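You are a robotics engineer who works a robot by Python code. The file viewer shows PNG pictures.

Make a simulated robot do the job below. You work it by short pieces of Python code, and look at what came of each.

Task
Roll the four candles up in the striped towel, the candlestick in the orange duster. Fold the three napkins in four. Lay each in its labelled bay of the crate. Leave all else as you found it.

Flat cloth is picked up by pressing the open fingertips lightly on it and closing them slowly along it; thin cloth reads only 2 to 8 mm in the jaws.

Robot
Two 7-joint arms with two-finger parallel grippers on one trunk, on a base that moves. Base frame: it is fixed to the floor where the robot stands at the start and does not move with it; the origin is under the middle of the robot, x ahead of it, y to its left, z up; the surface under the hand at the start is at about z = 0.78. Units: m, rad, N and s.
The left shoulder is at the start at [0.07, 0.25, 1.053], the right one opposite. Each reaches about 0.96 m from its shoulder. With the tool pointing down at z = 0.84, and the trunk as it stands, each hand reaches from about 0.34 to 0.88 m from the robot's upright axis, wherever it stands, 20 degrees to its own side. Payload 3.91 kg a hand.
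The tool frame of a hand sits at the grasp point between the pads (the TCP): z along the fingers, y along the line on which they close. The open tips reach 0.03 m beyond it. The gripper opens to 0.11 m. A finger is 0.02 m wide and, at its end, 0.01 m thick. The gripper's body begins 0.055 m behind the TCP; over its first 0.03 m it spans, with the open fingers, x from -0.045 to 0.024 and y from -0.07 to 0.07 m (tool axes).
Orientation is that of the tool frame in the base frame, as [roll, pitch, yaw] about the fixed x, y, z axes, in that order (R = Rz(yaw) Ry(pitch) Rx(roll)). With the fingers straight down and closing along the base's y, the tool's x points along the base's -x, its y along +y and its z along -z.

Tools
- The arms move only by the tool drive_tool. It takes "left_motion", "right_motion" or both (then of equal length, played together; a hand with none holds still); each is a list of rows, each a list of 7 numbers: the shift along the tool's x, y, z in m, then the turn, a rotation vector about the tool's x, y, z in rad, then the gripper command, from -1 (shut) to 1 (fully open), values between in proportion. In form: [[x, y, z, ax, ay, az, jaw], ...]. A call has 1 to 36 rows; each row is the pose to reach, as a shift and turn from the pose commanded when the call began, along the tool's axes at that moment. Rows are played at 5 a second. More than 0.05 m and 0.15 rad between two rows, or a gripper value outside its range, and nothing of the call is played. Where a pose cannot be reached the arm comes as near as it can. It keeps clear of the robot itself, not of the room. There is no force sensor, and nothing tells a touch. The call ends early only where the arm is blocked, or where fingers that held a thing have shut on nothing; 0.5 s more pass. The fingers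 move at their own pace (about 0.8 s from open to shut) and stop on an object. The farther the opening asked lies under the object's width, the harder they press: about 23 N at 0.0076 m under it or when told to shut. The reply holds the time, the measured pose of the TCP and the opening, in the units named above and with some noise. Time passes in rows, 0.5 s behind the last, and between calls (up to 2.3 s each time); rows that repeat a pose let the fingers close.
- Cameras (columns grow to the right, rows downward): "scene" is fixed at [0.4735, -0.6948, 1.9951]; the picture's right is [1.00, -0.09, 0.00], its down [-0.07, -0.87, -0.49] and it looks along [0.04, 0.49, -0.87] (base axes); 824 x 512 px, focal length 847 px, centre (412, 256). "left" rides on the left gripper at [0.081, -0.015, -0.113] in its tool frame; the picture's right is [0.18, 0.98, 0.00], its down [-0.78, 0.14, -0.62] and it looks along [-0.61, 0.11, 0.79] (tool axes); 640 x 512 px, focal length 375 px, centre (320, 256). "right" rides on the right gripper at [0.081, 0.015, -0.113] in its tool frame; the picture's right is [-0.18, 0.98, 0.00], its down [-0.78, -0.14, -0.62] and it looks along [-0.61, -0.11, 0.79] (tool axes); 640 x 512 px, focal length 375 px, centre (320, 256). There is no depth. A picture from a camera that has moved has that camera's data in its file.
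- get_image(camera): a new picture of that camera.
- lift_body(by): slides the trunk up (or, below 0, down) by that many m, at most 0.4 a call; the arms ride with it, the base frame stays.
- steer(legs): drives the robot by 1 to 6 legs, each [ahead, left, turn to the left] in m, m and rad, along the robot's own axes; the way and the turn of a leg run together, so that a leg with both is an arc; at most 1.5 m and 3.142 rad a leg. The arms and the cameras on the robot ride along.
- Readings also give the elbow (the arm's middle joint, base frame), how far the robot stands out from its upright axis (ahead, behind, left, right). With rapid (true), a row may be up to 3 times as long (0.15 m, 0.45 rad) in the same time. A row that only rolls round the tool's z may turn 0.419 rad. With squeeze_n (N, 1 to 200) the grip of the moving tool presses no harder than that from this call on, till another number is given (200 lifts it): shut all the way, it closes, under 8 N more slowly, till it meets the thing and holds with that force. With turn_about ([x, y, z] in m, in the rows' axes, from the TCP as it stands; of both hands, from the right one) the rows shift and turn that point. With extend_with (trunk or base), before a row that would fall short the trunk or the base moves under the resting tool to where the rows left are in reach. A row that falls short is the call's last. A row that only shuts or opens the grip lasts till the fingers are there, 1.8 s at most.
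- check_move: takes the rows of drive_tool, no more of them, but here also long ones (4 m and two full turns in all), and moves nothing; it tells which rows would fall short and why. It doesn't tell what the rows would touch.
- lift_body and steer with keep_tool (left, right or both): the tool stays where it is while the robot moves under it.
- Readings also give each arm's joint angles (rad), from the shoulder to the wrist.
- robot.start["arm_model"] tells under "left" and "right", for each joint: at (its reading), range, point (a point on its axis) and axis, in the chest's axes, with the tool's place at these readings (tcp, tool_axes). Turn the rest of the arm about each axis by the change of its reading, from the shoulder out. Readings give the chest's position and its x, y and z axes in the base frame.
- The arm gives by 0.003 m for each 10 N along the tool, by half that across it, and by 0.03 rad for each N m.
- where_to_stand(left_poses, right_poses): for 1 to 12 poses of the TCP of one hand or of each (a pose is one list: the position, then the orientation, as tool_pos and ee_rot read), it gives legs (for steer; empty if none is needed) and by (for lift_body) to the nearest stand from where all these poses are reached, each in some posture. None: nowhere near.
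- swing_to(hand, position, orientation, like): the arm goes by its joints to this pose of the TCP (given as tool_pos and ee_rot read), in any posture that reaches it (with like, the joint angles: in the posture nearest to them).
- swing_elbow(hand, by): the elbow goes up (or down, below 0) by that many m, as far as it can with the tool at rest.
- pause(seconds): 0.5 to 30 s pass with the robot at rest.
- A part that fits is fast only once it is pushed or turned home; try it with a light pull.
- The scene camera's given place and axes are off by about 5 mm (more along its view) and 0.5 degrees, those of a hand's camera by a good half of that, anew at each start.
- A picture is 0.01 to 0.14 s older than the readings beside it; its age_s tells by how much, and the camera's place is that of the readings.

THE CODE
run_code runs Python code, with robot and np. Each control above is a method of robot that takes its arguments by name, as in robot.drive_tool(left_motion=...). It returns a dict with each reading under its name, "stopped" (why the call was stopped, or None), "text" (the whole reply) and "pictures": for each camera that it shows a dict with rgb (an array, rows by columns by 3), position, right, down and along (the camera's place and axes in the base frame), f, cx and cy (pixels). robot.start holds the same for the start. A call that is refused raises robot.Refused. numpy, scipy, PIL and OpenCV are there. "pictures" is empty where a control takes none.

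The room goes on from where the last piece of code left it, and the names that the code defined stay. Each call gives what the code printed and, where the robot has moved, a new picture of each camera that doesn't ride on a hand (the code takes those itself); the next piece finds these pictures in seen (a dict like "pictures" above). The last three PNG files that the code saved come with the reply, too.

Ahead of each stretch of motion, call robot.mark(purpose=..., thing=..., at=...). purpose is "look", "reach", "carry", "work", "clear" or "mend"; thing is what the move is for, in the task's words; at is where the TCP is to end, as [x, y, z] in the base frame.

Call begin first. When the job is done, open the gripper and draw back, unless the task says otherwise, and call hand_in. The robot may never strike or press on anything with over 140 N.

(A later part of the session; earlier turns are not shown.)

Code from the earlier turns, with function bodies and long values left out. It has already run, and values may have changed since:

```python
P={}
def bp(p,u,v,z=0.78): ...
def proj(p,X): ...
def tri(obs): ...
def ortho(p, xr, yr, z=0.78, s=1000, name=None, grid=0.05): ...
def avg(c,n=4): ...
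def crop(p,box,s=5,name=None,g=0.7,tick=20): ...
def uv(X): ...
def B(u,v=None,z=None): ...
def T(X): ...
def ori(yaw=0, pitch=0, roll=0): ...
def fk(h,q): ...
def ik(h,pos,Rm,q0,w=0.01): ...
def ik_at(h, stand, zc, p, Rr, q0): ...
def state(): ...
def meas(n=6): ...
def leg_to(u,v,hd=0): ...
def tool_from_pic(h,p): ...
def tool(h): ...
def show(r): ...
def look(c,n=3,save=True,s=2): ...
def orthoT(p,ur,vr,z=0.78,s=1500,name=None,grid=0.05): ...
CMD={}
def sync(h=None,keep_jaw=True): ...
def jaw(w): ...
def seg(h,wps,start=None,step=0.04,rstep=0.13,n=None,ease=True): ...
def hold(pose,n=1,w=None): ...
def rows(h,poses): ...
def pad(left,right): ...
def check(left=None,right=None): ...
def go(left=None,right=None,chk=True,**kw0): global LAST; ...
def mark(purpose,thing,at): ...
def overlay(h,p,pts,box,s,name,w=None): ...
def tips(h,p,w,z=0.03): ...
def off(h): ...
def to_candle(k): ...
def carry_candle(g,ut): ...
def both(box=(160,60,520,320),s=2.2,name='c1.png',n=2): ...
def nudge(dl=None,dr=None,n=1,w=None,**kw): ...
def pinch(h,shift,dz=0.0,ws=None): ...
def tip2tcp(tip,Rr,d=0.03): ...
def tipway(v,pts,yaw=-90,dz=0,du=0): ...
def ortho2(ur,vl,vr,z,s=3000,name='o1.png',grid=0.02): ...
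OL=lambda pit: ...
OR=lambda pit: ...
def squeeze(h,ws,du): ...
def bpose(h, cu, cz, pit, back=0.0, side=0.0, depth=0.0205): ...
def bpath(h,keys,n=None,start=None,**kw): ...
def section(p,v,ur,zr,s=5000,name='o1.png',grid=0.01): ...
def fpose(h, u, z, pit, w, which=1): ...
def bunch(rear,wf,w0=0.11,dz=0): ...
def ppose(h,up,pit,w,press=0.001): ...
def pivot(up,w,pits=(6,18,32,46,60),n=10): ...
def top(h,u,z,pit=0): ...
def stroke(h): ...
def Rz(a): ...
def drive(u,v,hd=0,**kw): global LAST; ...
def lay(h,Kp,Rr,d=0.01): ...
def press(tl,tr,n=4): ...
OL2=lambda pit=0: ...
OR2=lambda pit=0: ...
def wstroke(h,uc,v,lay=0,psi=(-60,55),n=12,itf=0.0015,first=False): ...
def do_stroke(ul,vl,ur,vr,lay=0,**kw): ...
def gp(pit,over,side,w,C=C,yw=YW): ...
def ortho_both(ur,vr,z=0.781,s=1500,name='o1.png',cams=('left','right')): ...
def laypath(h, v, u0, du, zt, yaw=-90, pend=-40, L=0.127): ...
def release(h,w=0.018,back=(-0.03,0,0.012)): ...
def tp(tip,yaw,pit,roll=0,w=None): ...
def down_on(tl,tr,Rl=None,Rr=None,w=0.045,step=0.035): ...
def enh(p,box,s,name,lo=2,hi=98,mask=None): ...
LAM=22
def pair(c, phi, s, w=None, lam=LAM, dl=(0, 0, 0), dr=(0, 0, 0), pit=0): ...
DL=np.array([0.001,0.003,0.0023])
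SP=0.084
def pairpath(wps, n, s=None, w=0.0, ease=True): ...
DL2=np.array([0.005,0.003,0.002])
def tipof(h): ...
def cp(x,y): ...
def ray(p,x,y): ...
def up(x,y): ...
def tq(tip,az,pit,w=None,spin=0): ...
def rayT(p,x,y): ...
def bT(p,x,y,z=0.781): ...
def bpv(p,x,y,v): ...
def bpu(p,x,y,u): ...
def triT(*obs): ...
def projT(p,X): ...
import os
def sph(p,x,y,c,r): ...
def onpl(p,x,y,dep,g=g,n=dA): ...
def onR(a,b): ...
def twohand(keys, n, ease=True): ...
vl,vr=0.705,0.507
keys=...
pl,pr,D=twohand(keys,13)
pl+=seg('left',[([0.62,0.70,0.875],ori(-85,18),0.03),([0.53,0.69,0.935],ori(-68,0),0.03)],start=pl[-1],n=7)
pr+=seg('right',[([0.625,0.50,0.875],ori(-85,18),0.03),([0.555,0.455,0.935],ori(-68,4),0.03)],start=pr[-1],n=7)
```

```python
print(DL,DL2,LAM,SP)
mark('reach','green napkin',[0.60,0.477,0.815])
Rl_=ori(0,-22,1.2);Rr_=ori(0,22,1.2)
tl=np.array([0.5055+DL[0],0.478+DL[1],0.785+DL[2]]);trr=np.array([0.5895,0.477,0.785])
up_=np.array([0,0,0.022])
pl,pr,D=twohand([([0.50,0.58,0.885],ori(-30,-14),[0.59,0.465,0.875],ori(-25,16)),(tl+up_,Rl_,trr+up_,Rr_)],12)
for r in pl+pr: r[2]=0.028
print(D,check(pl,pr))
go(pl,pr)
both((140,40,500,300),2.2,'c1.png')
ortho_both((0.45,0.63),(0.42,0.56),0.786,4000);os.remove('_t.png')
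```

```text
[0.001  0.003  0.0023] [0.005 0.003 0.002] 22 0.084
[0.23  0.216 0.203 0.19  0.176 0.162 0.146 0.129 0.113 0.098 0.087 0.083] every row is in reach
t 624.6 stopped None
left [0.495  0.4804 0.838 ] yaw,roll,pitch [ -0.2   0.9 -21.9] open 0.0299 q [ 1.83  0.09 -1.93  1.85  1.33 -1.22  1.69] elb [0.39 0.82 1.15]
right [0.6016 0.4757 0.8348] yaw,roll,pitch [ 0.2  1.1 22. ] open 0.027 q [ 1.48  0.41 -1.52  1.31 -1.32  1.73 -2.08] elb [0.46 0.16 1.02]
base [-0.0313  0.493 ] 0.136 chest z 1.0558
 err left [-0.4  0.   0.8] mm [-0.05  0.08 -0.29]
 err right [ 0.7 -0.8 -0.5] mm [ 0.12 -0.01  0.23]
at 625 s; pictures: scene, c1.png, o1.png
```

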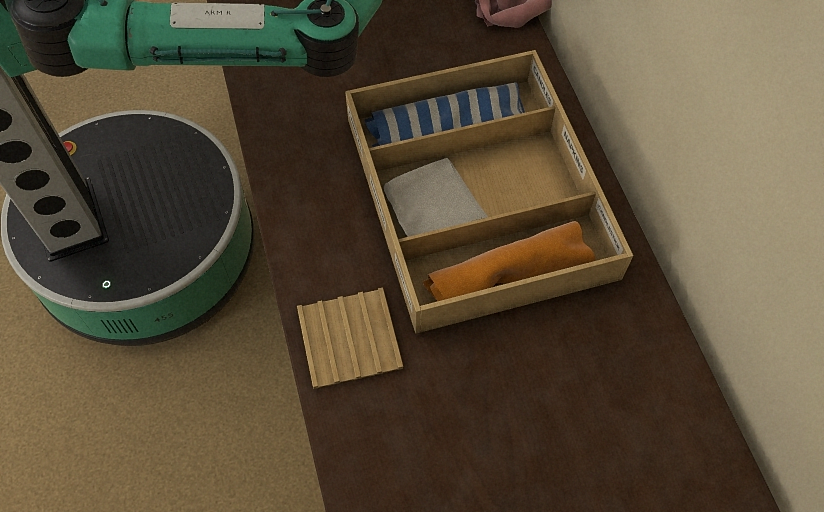

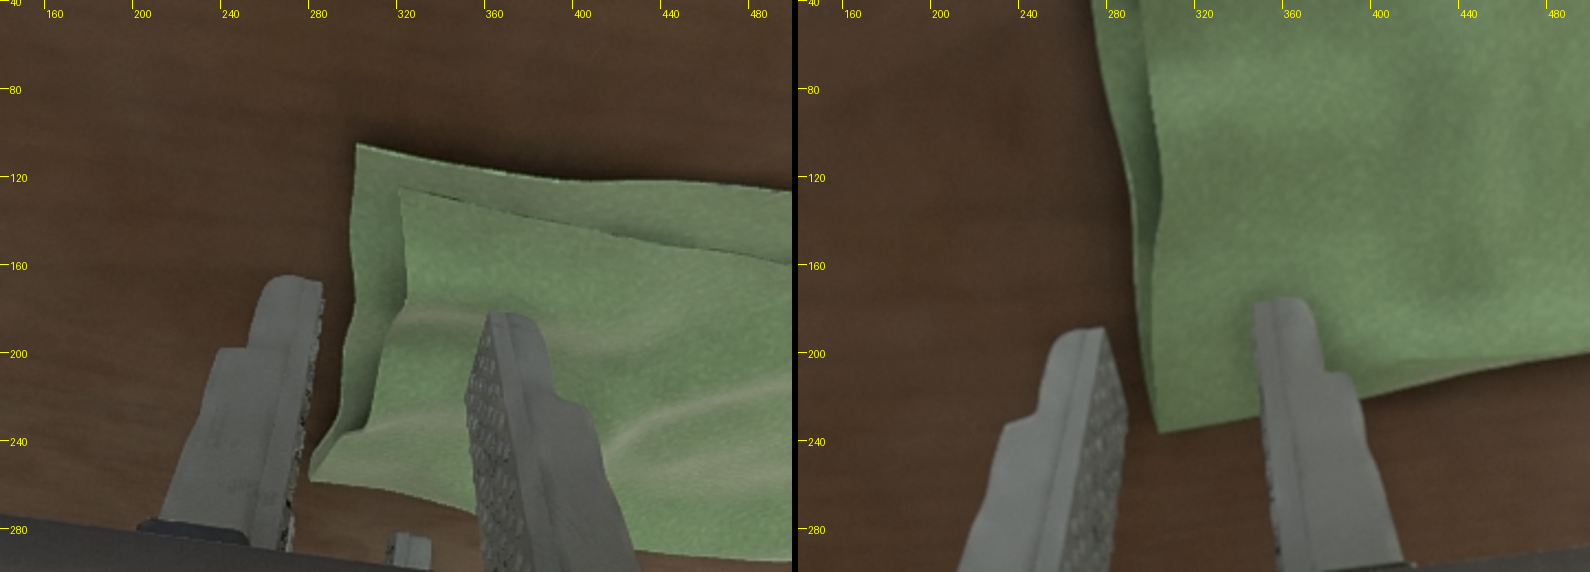

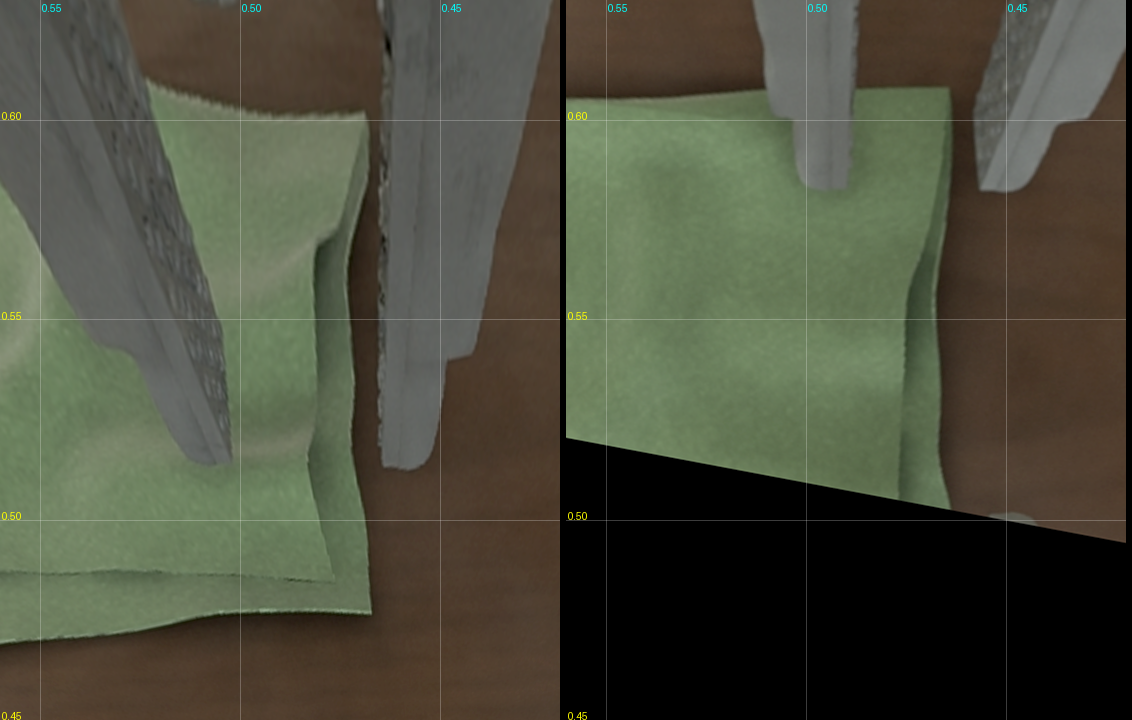

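```python
tl2=tl+[0,0.0003,-0.002];tr2=trr+[0,0,-0.002]
pl=seg('left',[(tip2tcp(tl2,Rl_),Rl_,0.028)],n=4,ease=False);pr=seg('right',[(tip2tcp(tr2,Rr_),Rr_,0.028)],n=4,ease=False)
go(pl,pr)
e=[np.mean([off(h)[2] for i in range(2)]) for h in ['left','right']];print(e)
both((180,80,460,280),2.8,'c1.png')
```

```text
t 626.0 stopped None
left [0.4941 0.4806 0.8153] yaw,roll,pitch [ -0.2   1.1 -22. ] open 0.027 q [ 1.79  0.08 -1.96  1.84  1.29 -1.21  1.71] elb [0.39 0.82 1.14]
right [0.6019 0.4757 0.8143] yaw,roll,pitch [ 0.2  1.3 22. ] open 0.0267 q [ 1.45  0.41 -1.53  1.3  -1.34  1.7  -2.1 ] elb [0.46 0.17 1.01]
base [-0.0313  0.493 ] 0.136 chest z 1.0564
 err left [-1.2 -0.2  2.2] mm [ 0.1   0.03 -0.28]
 err right [ 1.  -0.9  3.1] mm [ 0.34 -0.07  0.23]
[np.float64(0.0022164851858225143), np.float64(0.0030542806200206662)]
at 626 s; pictures: scene, c1.png
```

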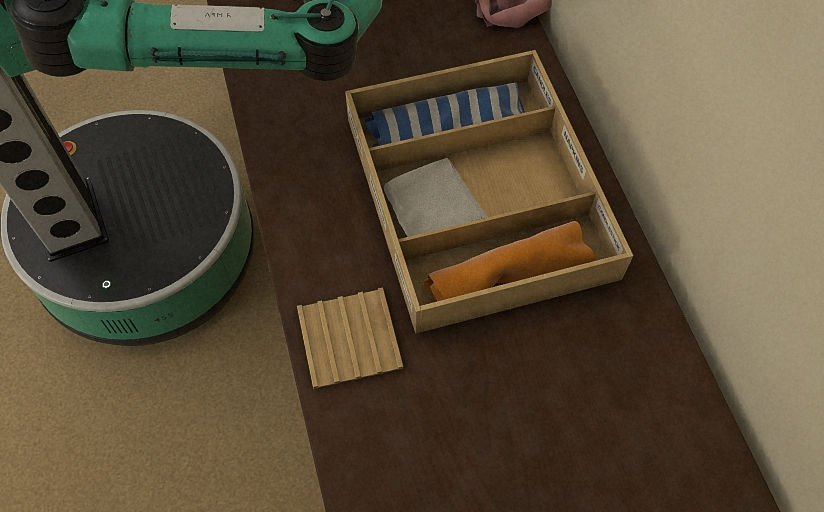

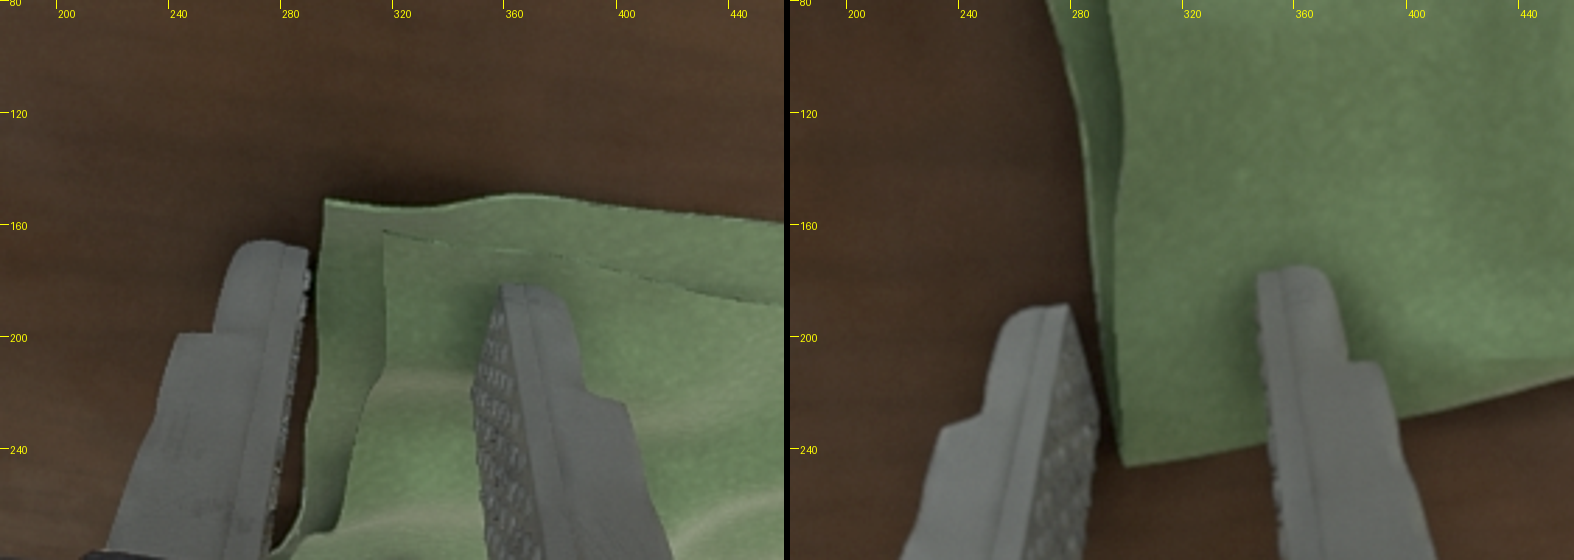

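```python
ws=[0.022,0.016,0.012,0,0,0]
go(pinch('left',[0,0.0105,0],dz=e[0]-0.0022,ws=ws),pinch('right',[0,0.0105,0],dz=e[1]-0.0022,ws=ws))
both((180,80,460,280),2.8,'c1.png')
```

```text
t 627.3 stopped None
left [0.4951 0.4899 0.8154] yaw,roll,pitch [ -0.1   0.7 -22.1] open 0.0032 q [ 1.81  0.1  -1.97  1.86  1.28 -1.19  1.71] elb [0.39 0.83 1.14]
right [0.6011 0.4848 0.8147] yaw,roll,pitch [ 0.4  1.  22. ] open 0.0017 q [ 1.45  0.39 -1.53  1.29 -1.34  1.71 -2.09] elb [0.46 0.17 1.01]
base [-0.0313  0.493 ] 0.136 chest z 1.0554
 err left [-0.4 -0.   2.4] mm [-0.23 -0.1  -0.26]
 err right [ 0.5 -1.3  2.7] mm [ 0.1  -0.1   0.42]
at 627 s; pictures: scene, c1.png
```

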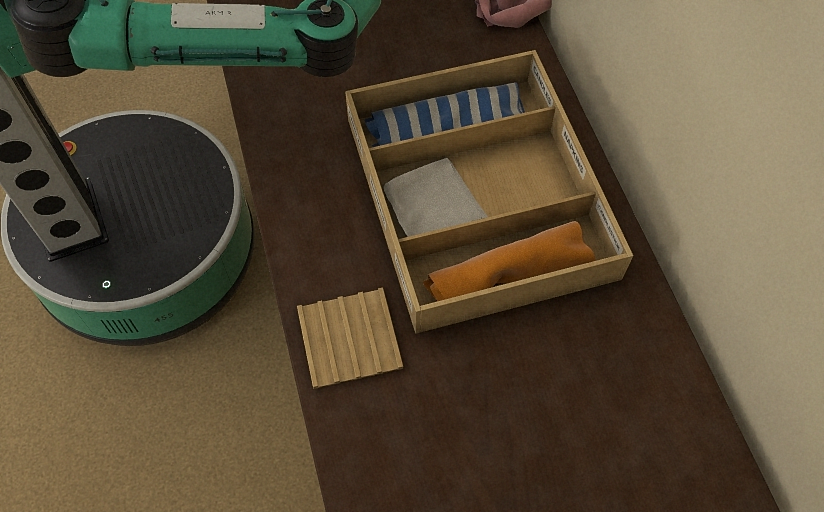

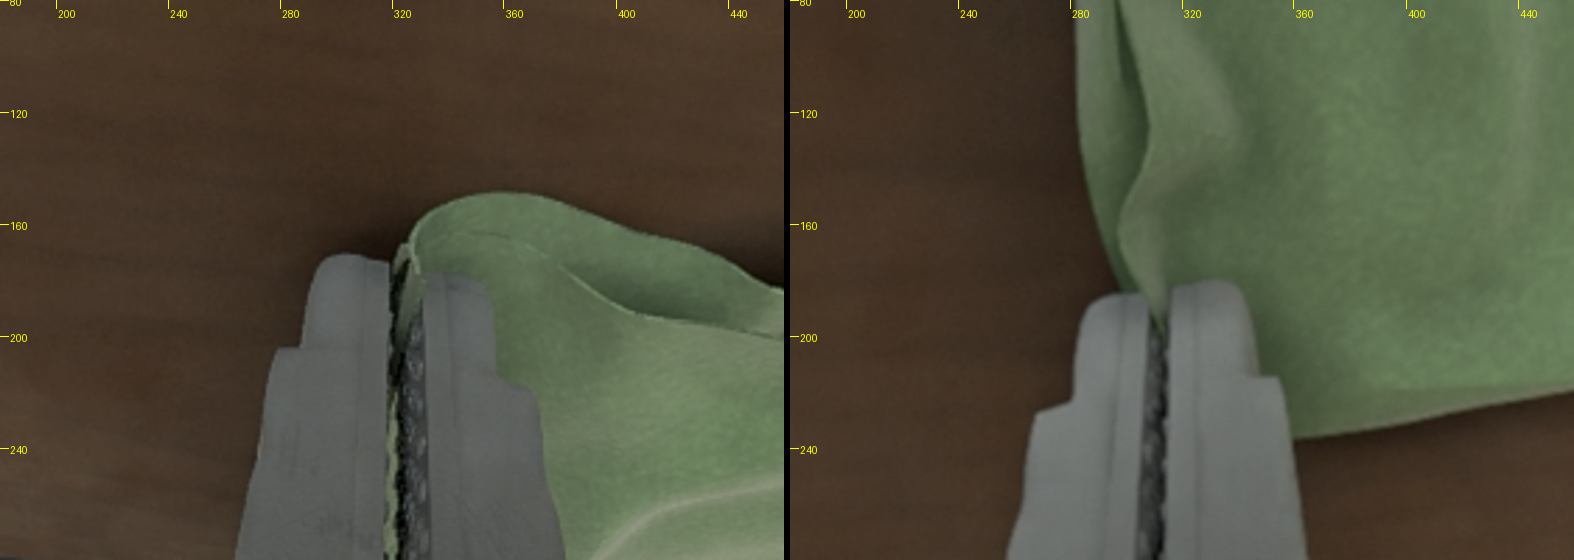

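```python
mark('carry','green napkin',[0.607,0.47,1.18])
pl,pr=pairpath([([0.5475,0.4875,0.786],0,DL),([0.548,0.495,0.85],0,DL),([0.55,0.52,0.94],-4,DL)],7)
go(pl,pr)
both((160,0,560,300),2,'c1.png',n=2)
```

```text
t 629.2 stopped None
left [0.4975 0.5273 0.9706] yaw,roll,pitch [ -3.4  -1.7 -21.7] open 0.0029 q [ 2.01  0.28 -1.78  1.91  1.56 -1.29  1.44] elb [0.35 0.89 1.22]
right [0.6036 0.5166 0.9688] yaw,roll,pitch [-3.4  1.5 22. ] open 0.0017 q [ 1.69  0.31 -1.52  1.22 -1.14  1.85 -1.96] elb [0.47 0.2  1.1 ]
base [-0.0313  0.493 ] 0.136 chest z 1.0556
 err left [-1.   0.8  0.4] mm [-0.15  0.19  0.26]
 err right [ 0.5 -0.   0.1] mm [ 0.2  -0.01  0.37]
at 629 s; pictures: scene, c1.png
```

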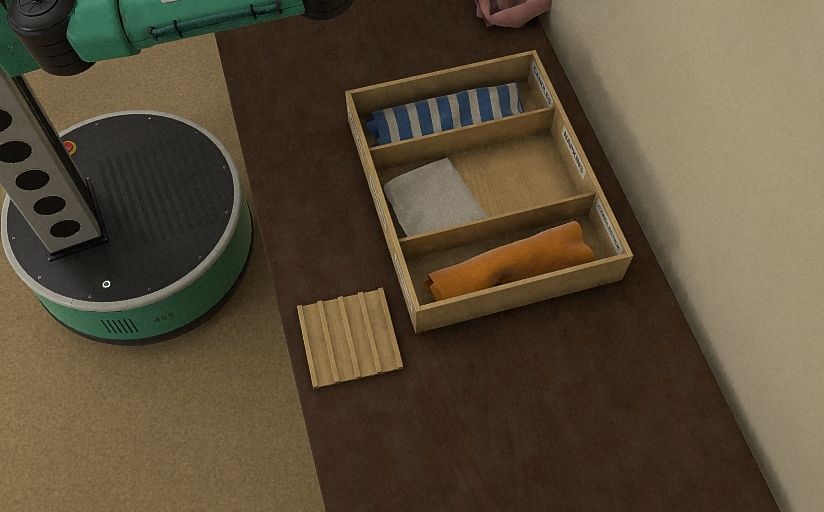

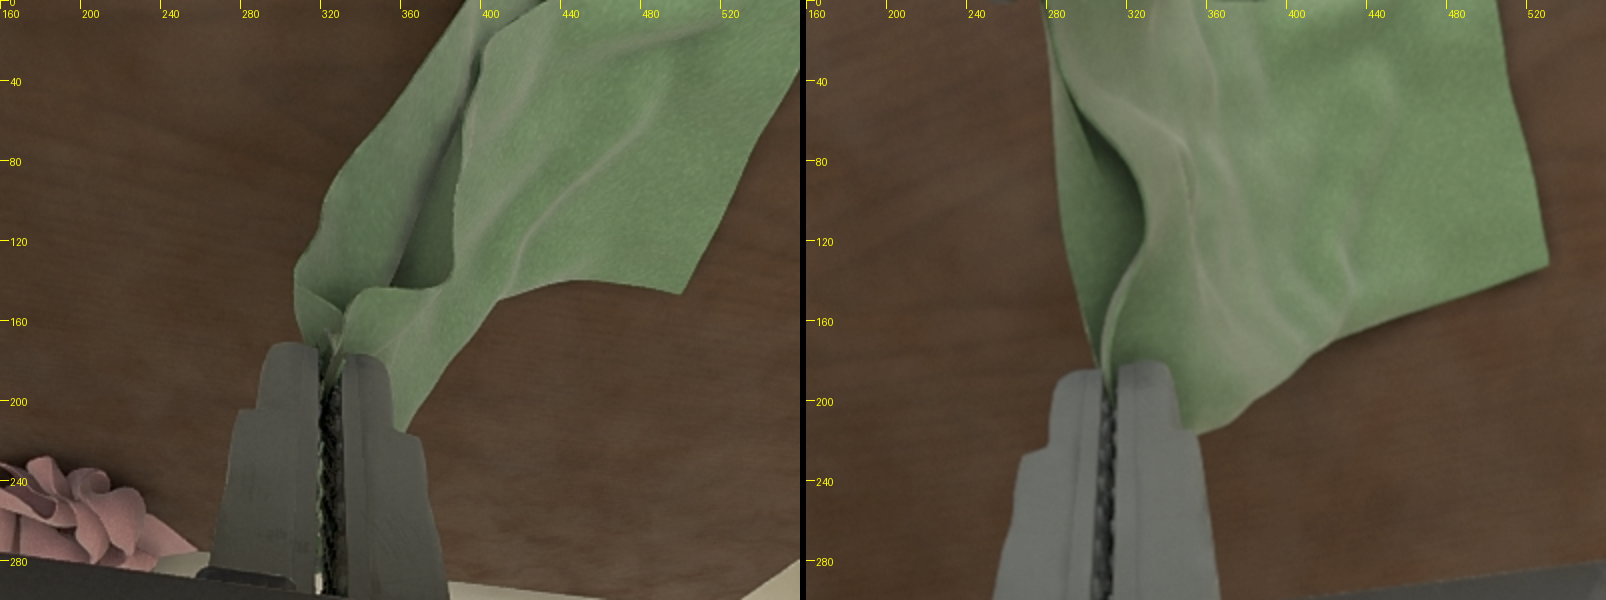

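```python
pl,pr=pairpath([([0.55,0.52,0.94],-4,DL),([0.555,0.545,1.04],-14,DL),([0.575,0.54,1.115],-42,(np.array(DL)+DL2)/2),([0.585,0.521,1.14],-78.5,DL2)],15)
print(check(pl,pr))
go(pl,pr)
both((160,0,560,300),2,'c1.png',n=1)
```

```text
every row is in reach
t 632.8 stopped None
left [0.579  0.5773 1.17  ] yaw,roll,pitch [-77.9 -21.9  -4.3] open 0.0029 q [ 1.96  0.34 -1.39  1.32  2.03 -1.6  -0.4 ] elb [0.34 0.91 1.2 ]
right [0.5963 0.468  1.1684] yaw,roll,pitch [-77.6  21.4   4.7] open 0.0017 q [ 2.11  0.54 -1.66  1.36 -0.88  1.57 -0.73] elb [0.4  0.11 1.24]
base [-0.0313  0.493 ] 0.136 chest z 1.0553
 err left [-0.7  0.8 -0. ] mm [-0.22  0.15 -0.13]
 err right [ 0.3 -0.8 -0.2] mm [-0.01  0.13  0.22]
at 634 s; pictures: scene, c1.png
```

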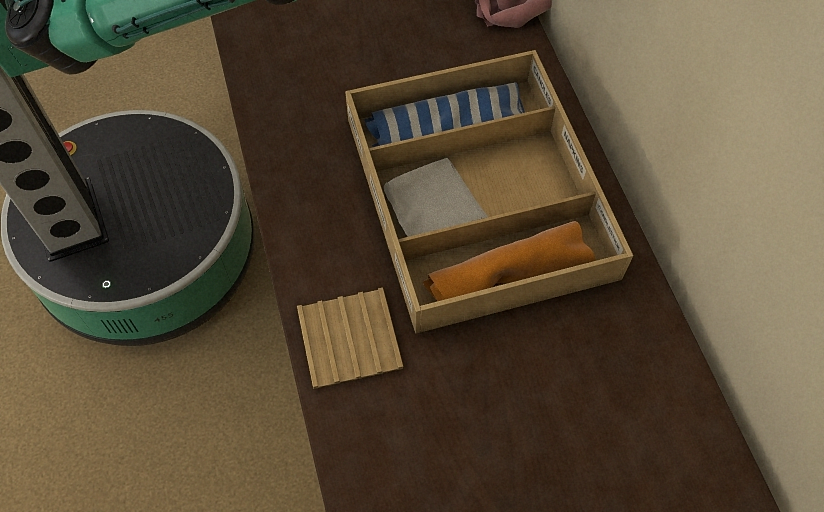

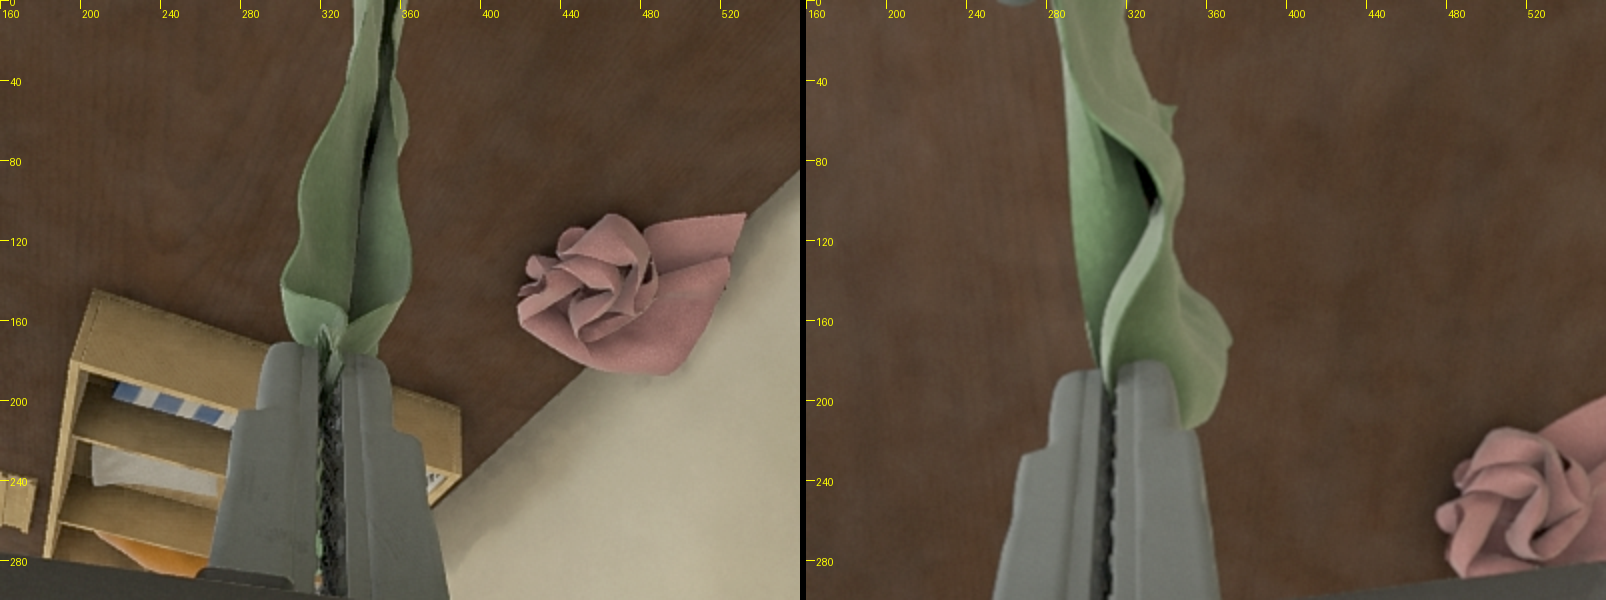

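```python
mark('carry','green napkin',[0.58,-0.08,1.17])
drive(-0.028,0.07,-0.06)
CMD['left'][2]=0;CMD['right'][2]=0
print(tipof('left'),tipof('right'))
```

```text
t 636.4 stopped None
left [0.5885 0.0267 1.1701] yaw,roll,pitch [-89.3 -22.1  -0.1] open 0.0029 q [ 1.96  0.34 -1.39  1.32  2.03 -1.6  -0.4 ] elb [0.42 0.4  1.2 ]
right [ 0.5853 -0.0838  1.1681] yaw,roll,pitch [-89.   22.1   0.5] open 0.0017 q [ 2.11  0.53 -1.66  1.36 -0.88  1.57 -0.73] elb [ 0.33 -0.4   1.24]
base [-0.0241  0.0589] -0.056 chest z 1.0554
[0.68, 0.29, 0.44, 0.51]
[0.5888 0.0162 1.1419] [ 0.5848 -0.0713  1.1397]
at 638 s; pictures: scene
```

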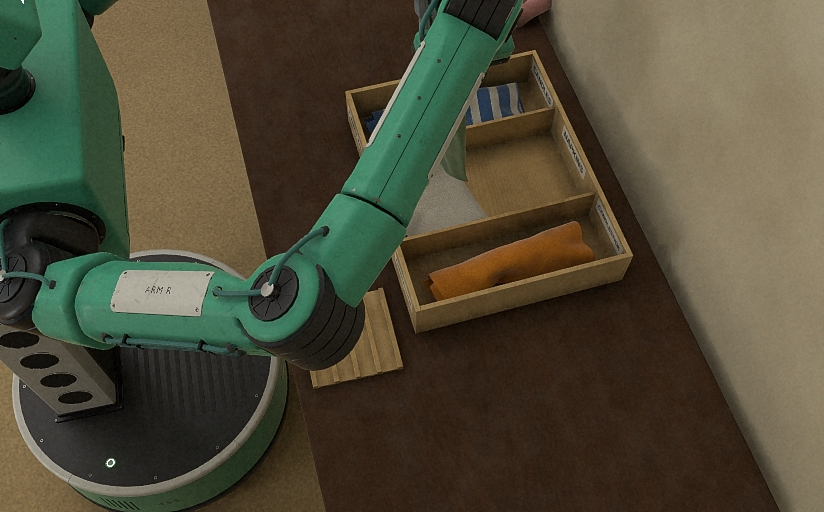

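```python
s_=look('scene',2,False)
crop(s_,(300,0,640,330),3,'s.png',g=0.8)
both((160,0,560,300),2,'c1.png',n=1)
```

```text
at 638 s; pictures: s.png, c1.png
```

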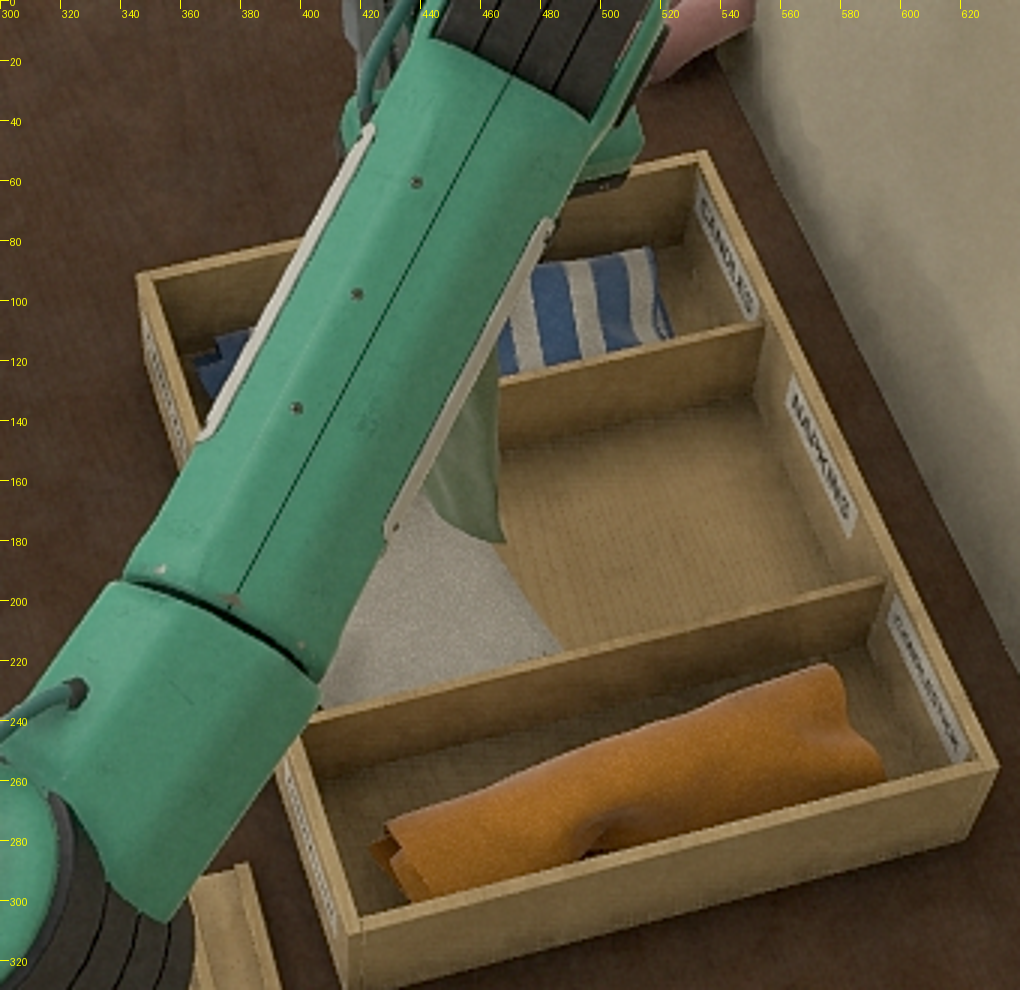

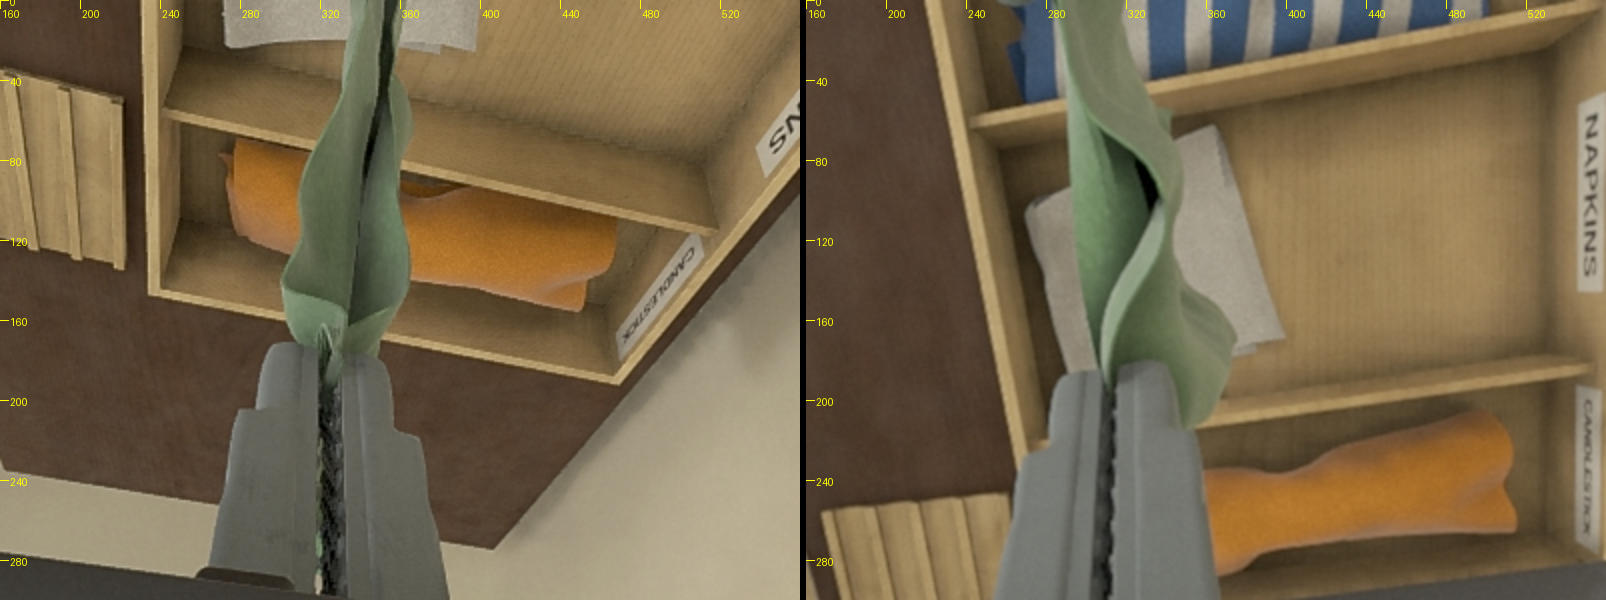

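```python
pR=P['right']
print('left divider inner',[bT(pR,*xy,0.856).round(3) for xy in [(246,64),(400,36),(530,13)]])
print('right divider inner',[bT(pR,*xy,0.856).round(3) for xy in [(380,198),(540,179)]])
print('far floor',[bT(pR,*xy,0.788).round(3) for xy in [(535,30),(538,150)]])
print('white',[bT(pR,*xy,0.797).round(3) for xy in [(365,62),(399,169),(270,102)]])
print('R corner',triT((pR,373,170),(s_,468,181)))
print('L corner',sph(pR,345,53,tipof('left'),0.245).round(3))
```

```text
left divider inner [array([0.502, 0.053, 0.856]), array([0.669, 0.052, 0.856]), array([0.799, 0.051, 0.856])]
right divider inner [array([ 0.63 , -0.113,  0.856]), array([ 0.81 , -0.117,  0.856])]
far floor [array([0.835, 0.048, 0.788]), array([ 0.839, -0.09 ,  0.788])]
white [array([0.634, 0.045, 0.797]), array([ 0.663, -0.087,  0.797]), array([0.51 , 0.019, 0.797])]
R corner (array([ 0.6219, -0.0759,  0.9105]), [0.0007350250423202669, 0.000735025042320252])
L corner [0.609 0.037 0.899]
at 638 s; pictures: none, as the robot has not moved
```

```python
mark('carry','green napkin',[0.585,-0.09,0.89])
c0=(tipof('left')-DL2+tipof('right'))/2;print(c0)
VC=-0.036
pl,pr=pairpath([(c0,-89.5,DL2,0),([0.69,VC,1.125],-90,DL2,-8),([0.755,VC,1.085],-90,DL2,-14),([0.775,VC,1.042],-90,DL2,-15)],12)
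print(check(pl,pr))
go(pl,pr)
s_=look('scene',1,False)
crop(s_,(380,40,640,300),3,'s.png',g=0.8)
both((160,0,560,300),2,'c1.png',n=1)
```

```text
[ 0.5843 -0.0291  1.1398]
every row is in reach
t 641.4 stopped None
left [0.7723 0.0182 1.0713] yaw,roll,pitch [-90.2 -22.2 -15.1] open 0.0029 q [ 1.81  0.15 -1.48  0.83  1.77 -1.37 -0.86] elb [0.45 0.32 1.15]
right [ 0.7686 -0.0877  1.0696] yaw,roll,pitch [-89.9  22.1 -14.9] open 0.0017 q [ 1.89  0.33 -1.7   0.9  -1.1   1.33 -1.11] elb [ 0.39 -0.32  1.18]
base [-0.0241  0.0589] -0.056 chest z 1.0558
 err left [-0.4 -2.9  0.3] mm [-0.04 -0.11 -0.28]
 err right [ 0.1  1.3 -0. ] mm [0.18 0.07 0.14]
at 643 s; pictures: scene, s.png, c1.png
```

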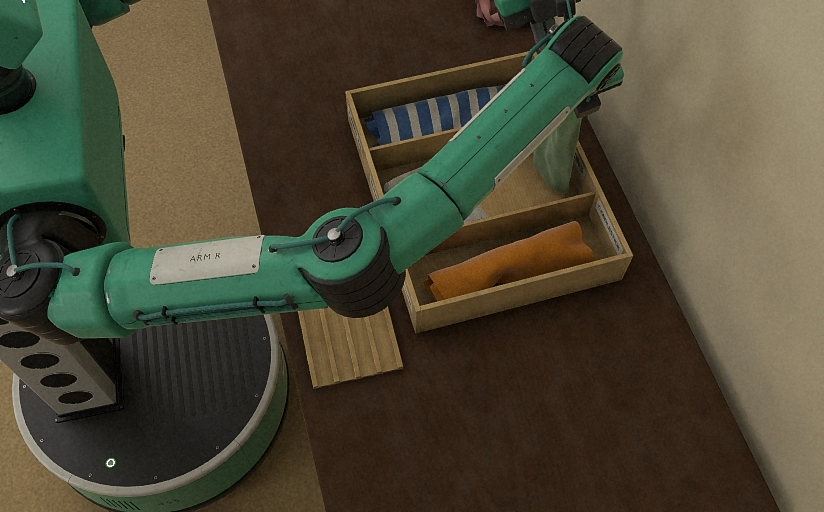

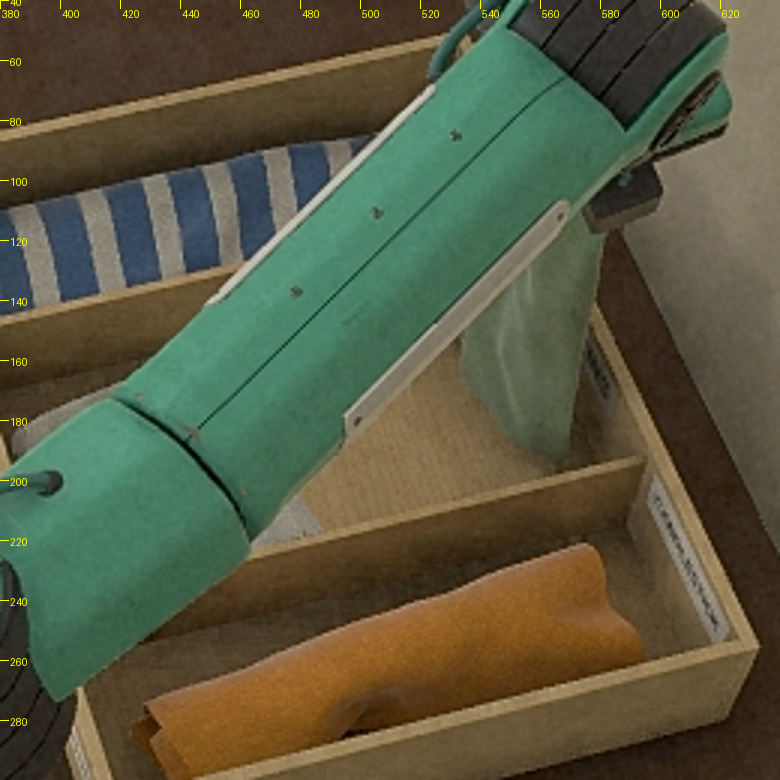

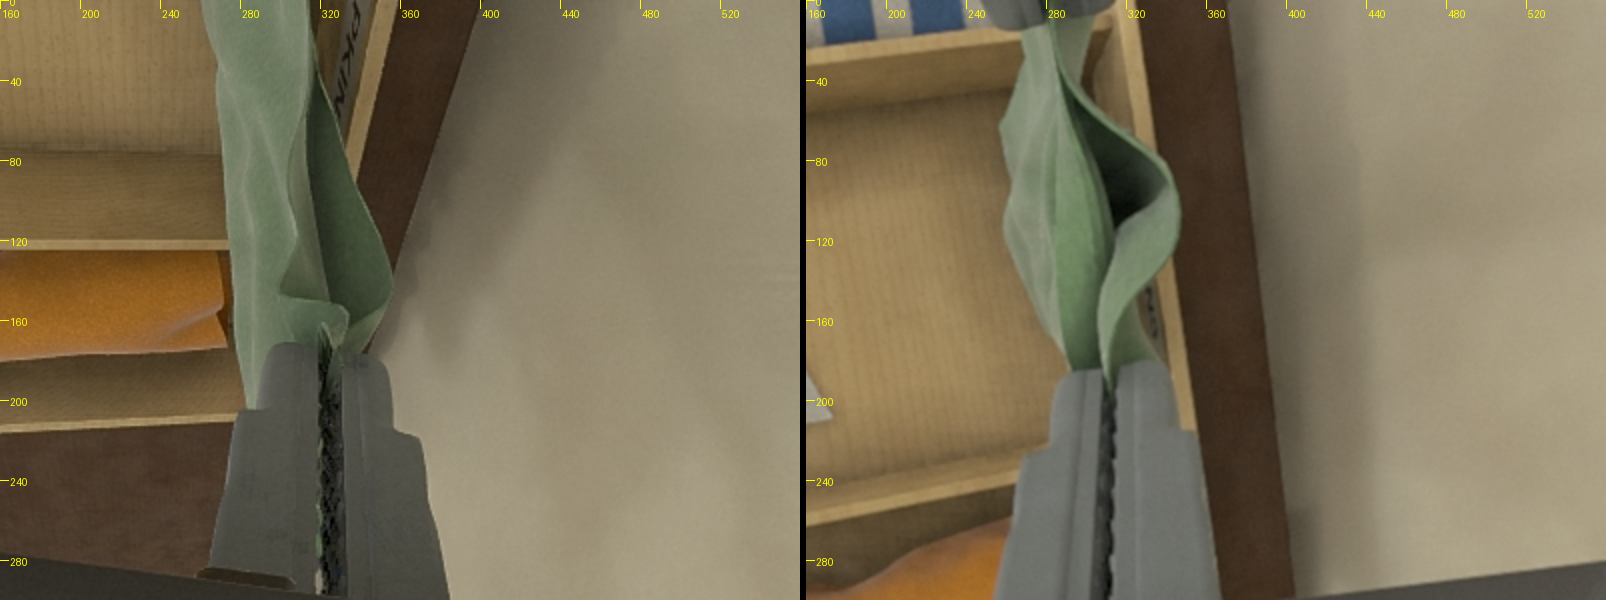

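```python
pl,pr=pairpath([([0.775,VC,1.042],-90,DL2,-15),([0.755,VC,1.012],-90,DL2,-14),([0.71,VC,0.975],-90,DL2,-12),([0.66,VC,0.93],-90,DL2,-9),([0.615,VC,0.888],-90,DL2,-6),([0.585,VC,0.865],-90,DL2,-4)],12)
print(check(pl,pr))
go(pl,pr)
s_=look('scene',2,False)
crop(s_,(380,80,640,280),4,'s.png',g=0.8)
both((200,0,640,300),1.8,'c1.png',n=2)
```

```text
every row is in reach
t 646.0 stopped None
left [0.5873 0.0178 0.8952] yaw,roll,pitch [-90.  -21.8  -3.8] open 0.0029 q [ 1.63  0.44 -1.6   1.64  1.68 -1.18 -0.34] elb [0.44 0.43 1.08]
right [ 0.5837 -0.0878  0.8939] yaw,roll,pitch [-90.2  22.2  -4. ] open 0.0017 q [ 1.81  0.67 -1.86  1.71 -1.21  1.06 -0.7 ] elb [ 0.34 -0.44  1.13]
base [-0.0242  0.0589] -0.056 chest z 1.0554
 err left [-0.8 -3.   0.3] mm [0.31 0.17 0.01]
 err right [-0.1  1.1  0.6] mm [ 0.18  0.16 -0.09]
at 646 s; pictures: scene, s.png, c1.png
```

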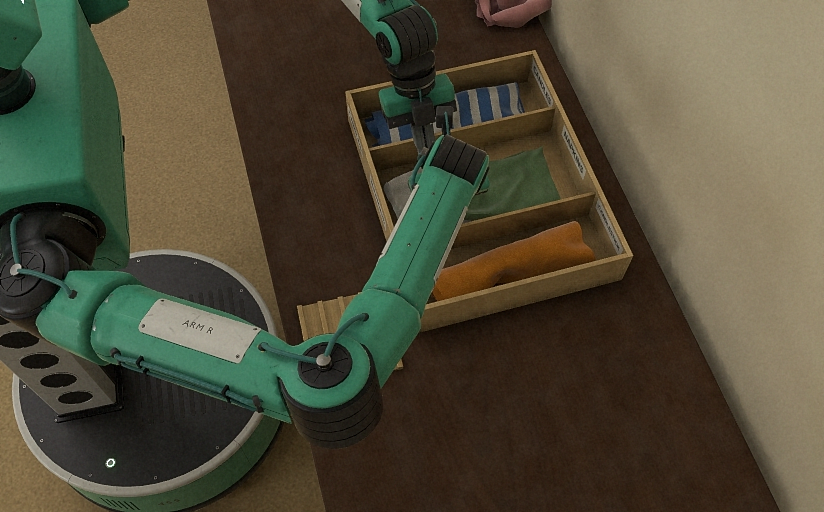

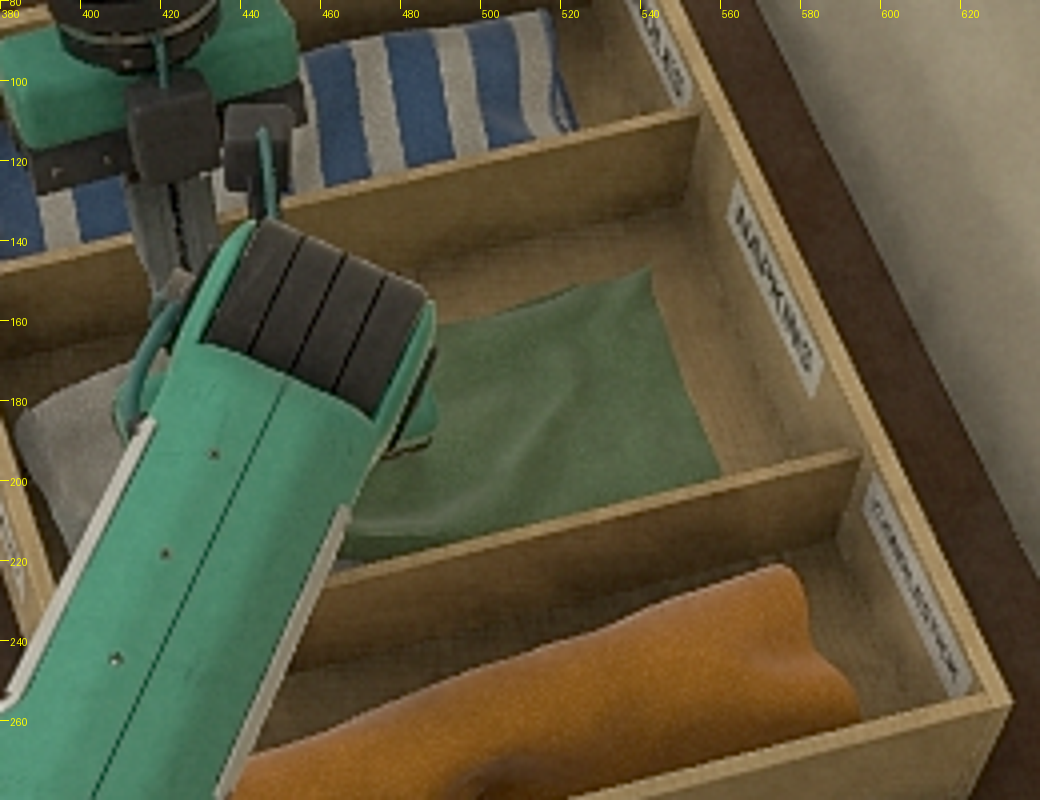

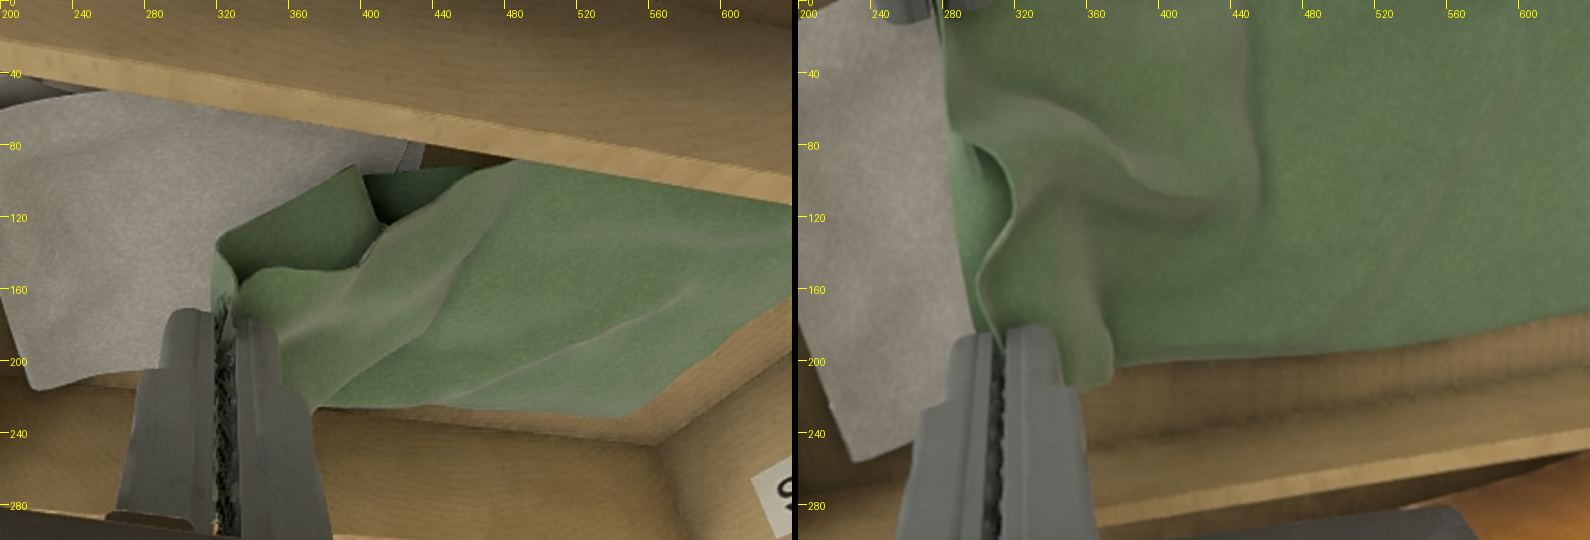

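```python
print('scene',bT(s_,542.5,147,0.793).round(3),bT(s_,560,197,0.793).round(3),' left cam',bT(P['left'],548,230,0.793).round(3),bT(P['left'],640,164,0.793).round(3))
mark('work','green napkin',[0.775,-0.09,0.835])
pl,pr=pairpath([([0.585,VC,0.865],-90,DL2,-4),([0.635,VC,0.878],-90,DL2,-2),([0.69,VC,0.882],-90,DL2,0)],5)
go(pl,pr)
both((160,0,600,300),1.8,'c1.png',n=2)
ortho_both((0.60,0.85),(-0.13,0.07),0.794,3000);os.remove('_t.png')
```

```text
scene [0.801 0.033 0.793] [ 0.793 -0.075  0.793]  left cam [ 0.798 -0.091  0.793] [ 0.805 -0.011  0.793]
t 647.6 stopped None
left [0.6943 0.018  0.9128] yaw,roll,pitch [-90.3 -22.    0. ] open 0.0029 q [ 1.62  0.28 -1.56  1.16  1.83 -1.31 -0.67] elb [0.45 0.37 1.08]
right [ 0.69   -0.0872  0.9116] yaw,roll,pitch [-89.8  22.1  -0.3] open 0.0017 q [ 1.75  0.46 -1.8   1.22 -1.06  1.25 -0.96] elb [ 0.38 -0.37  1.12]
base [-0.0242  0.0589] -0.056 chest z 1.0555
 err left [-0.4 -2.9  0. ] mm [ 0.11 -0.05 -0.22]
 err right [0.  1.7 0.6] mm [ 0.16 -0.34  0.21]
at 648 s; pictures: scene, c1.png, o1.png
```

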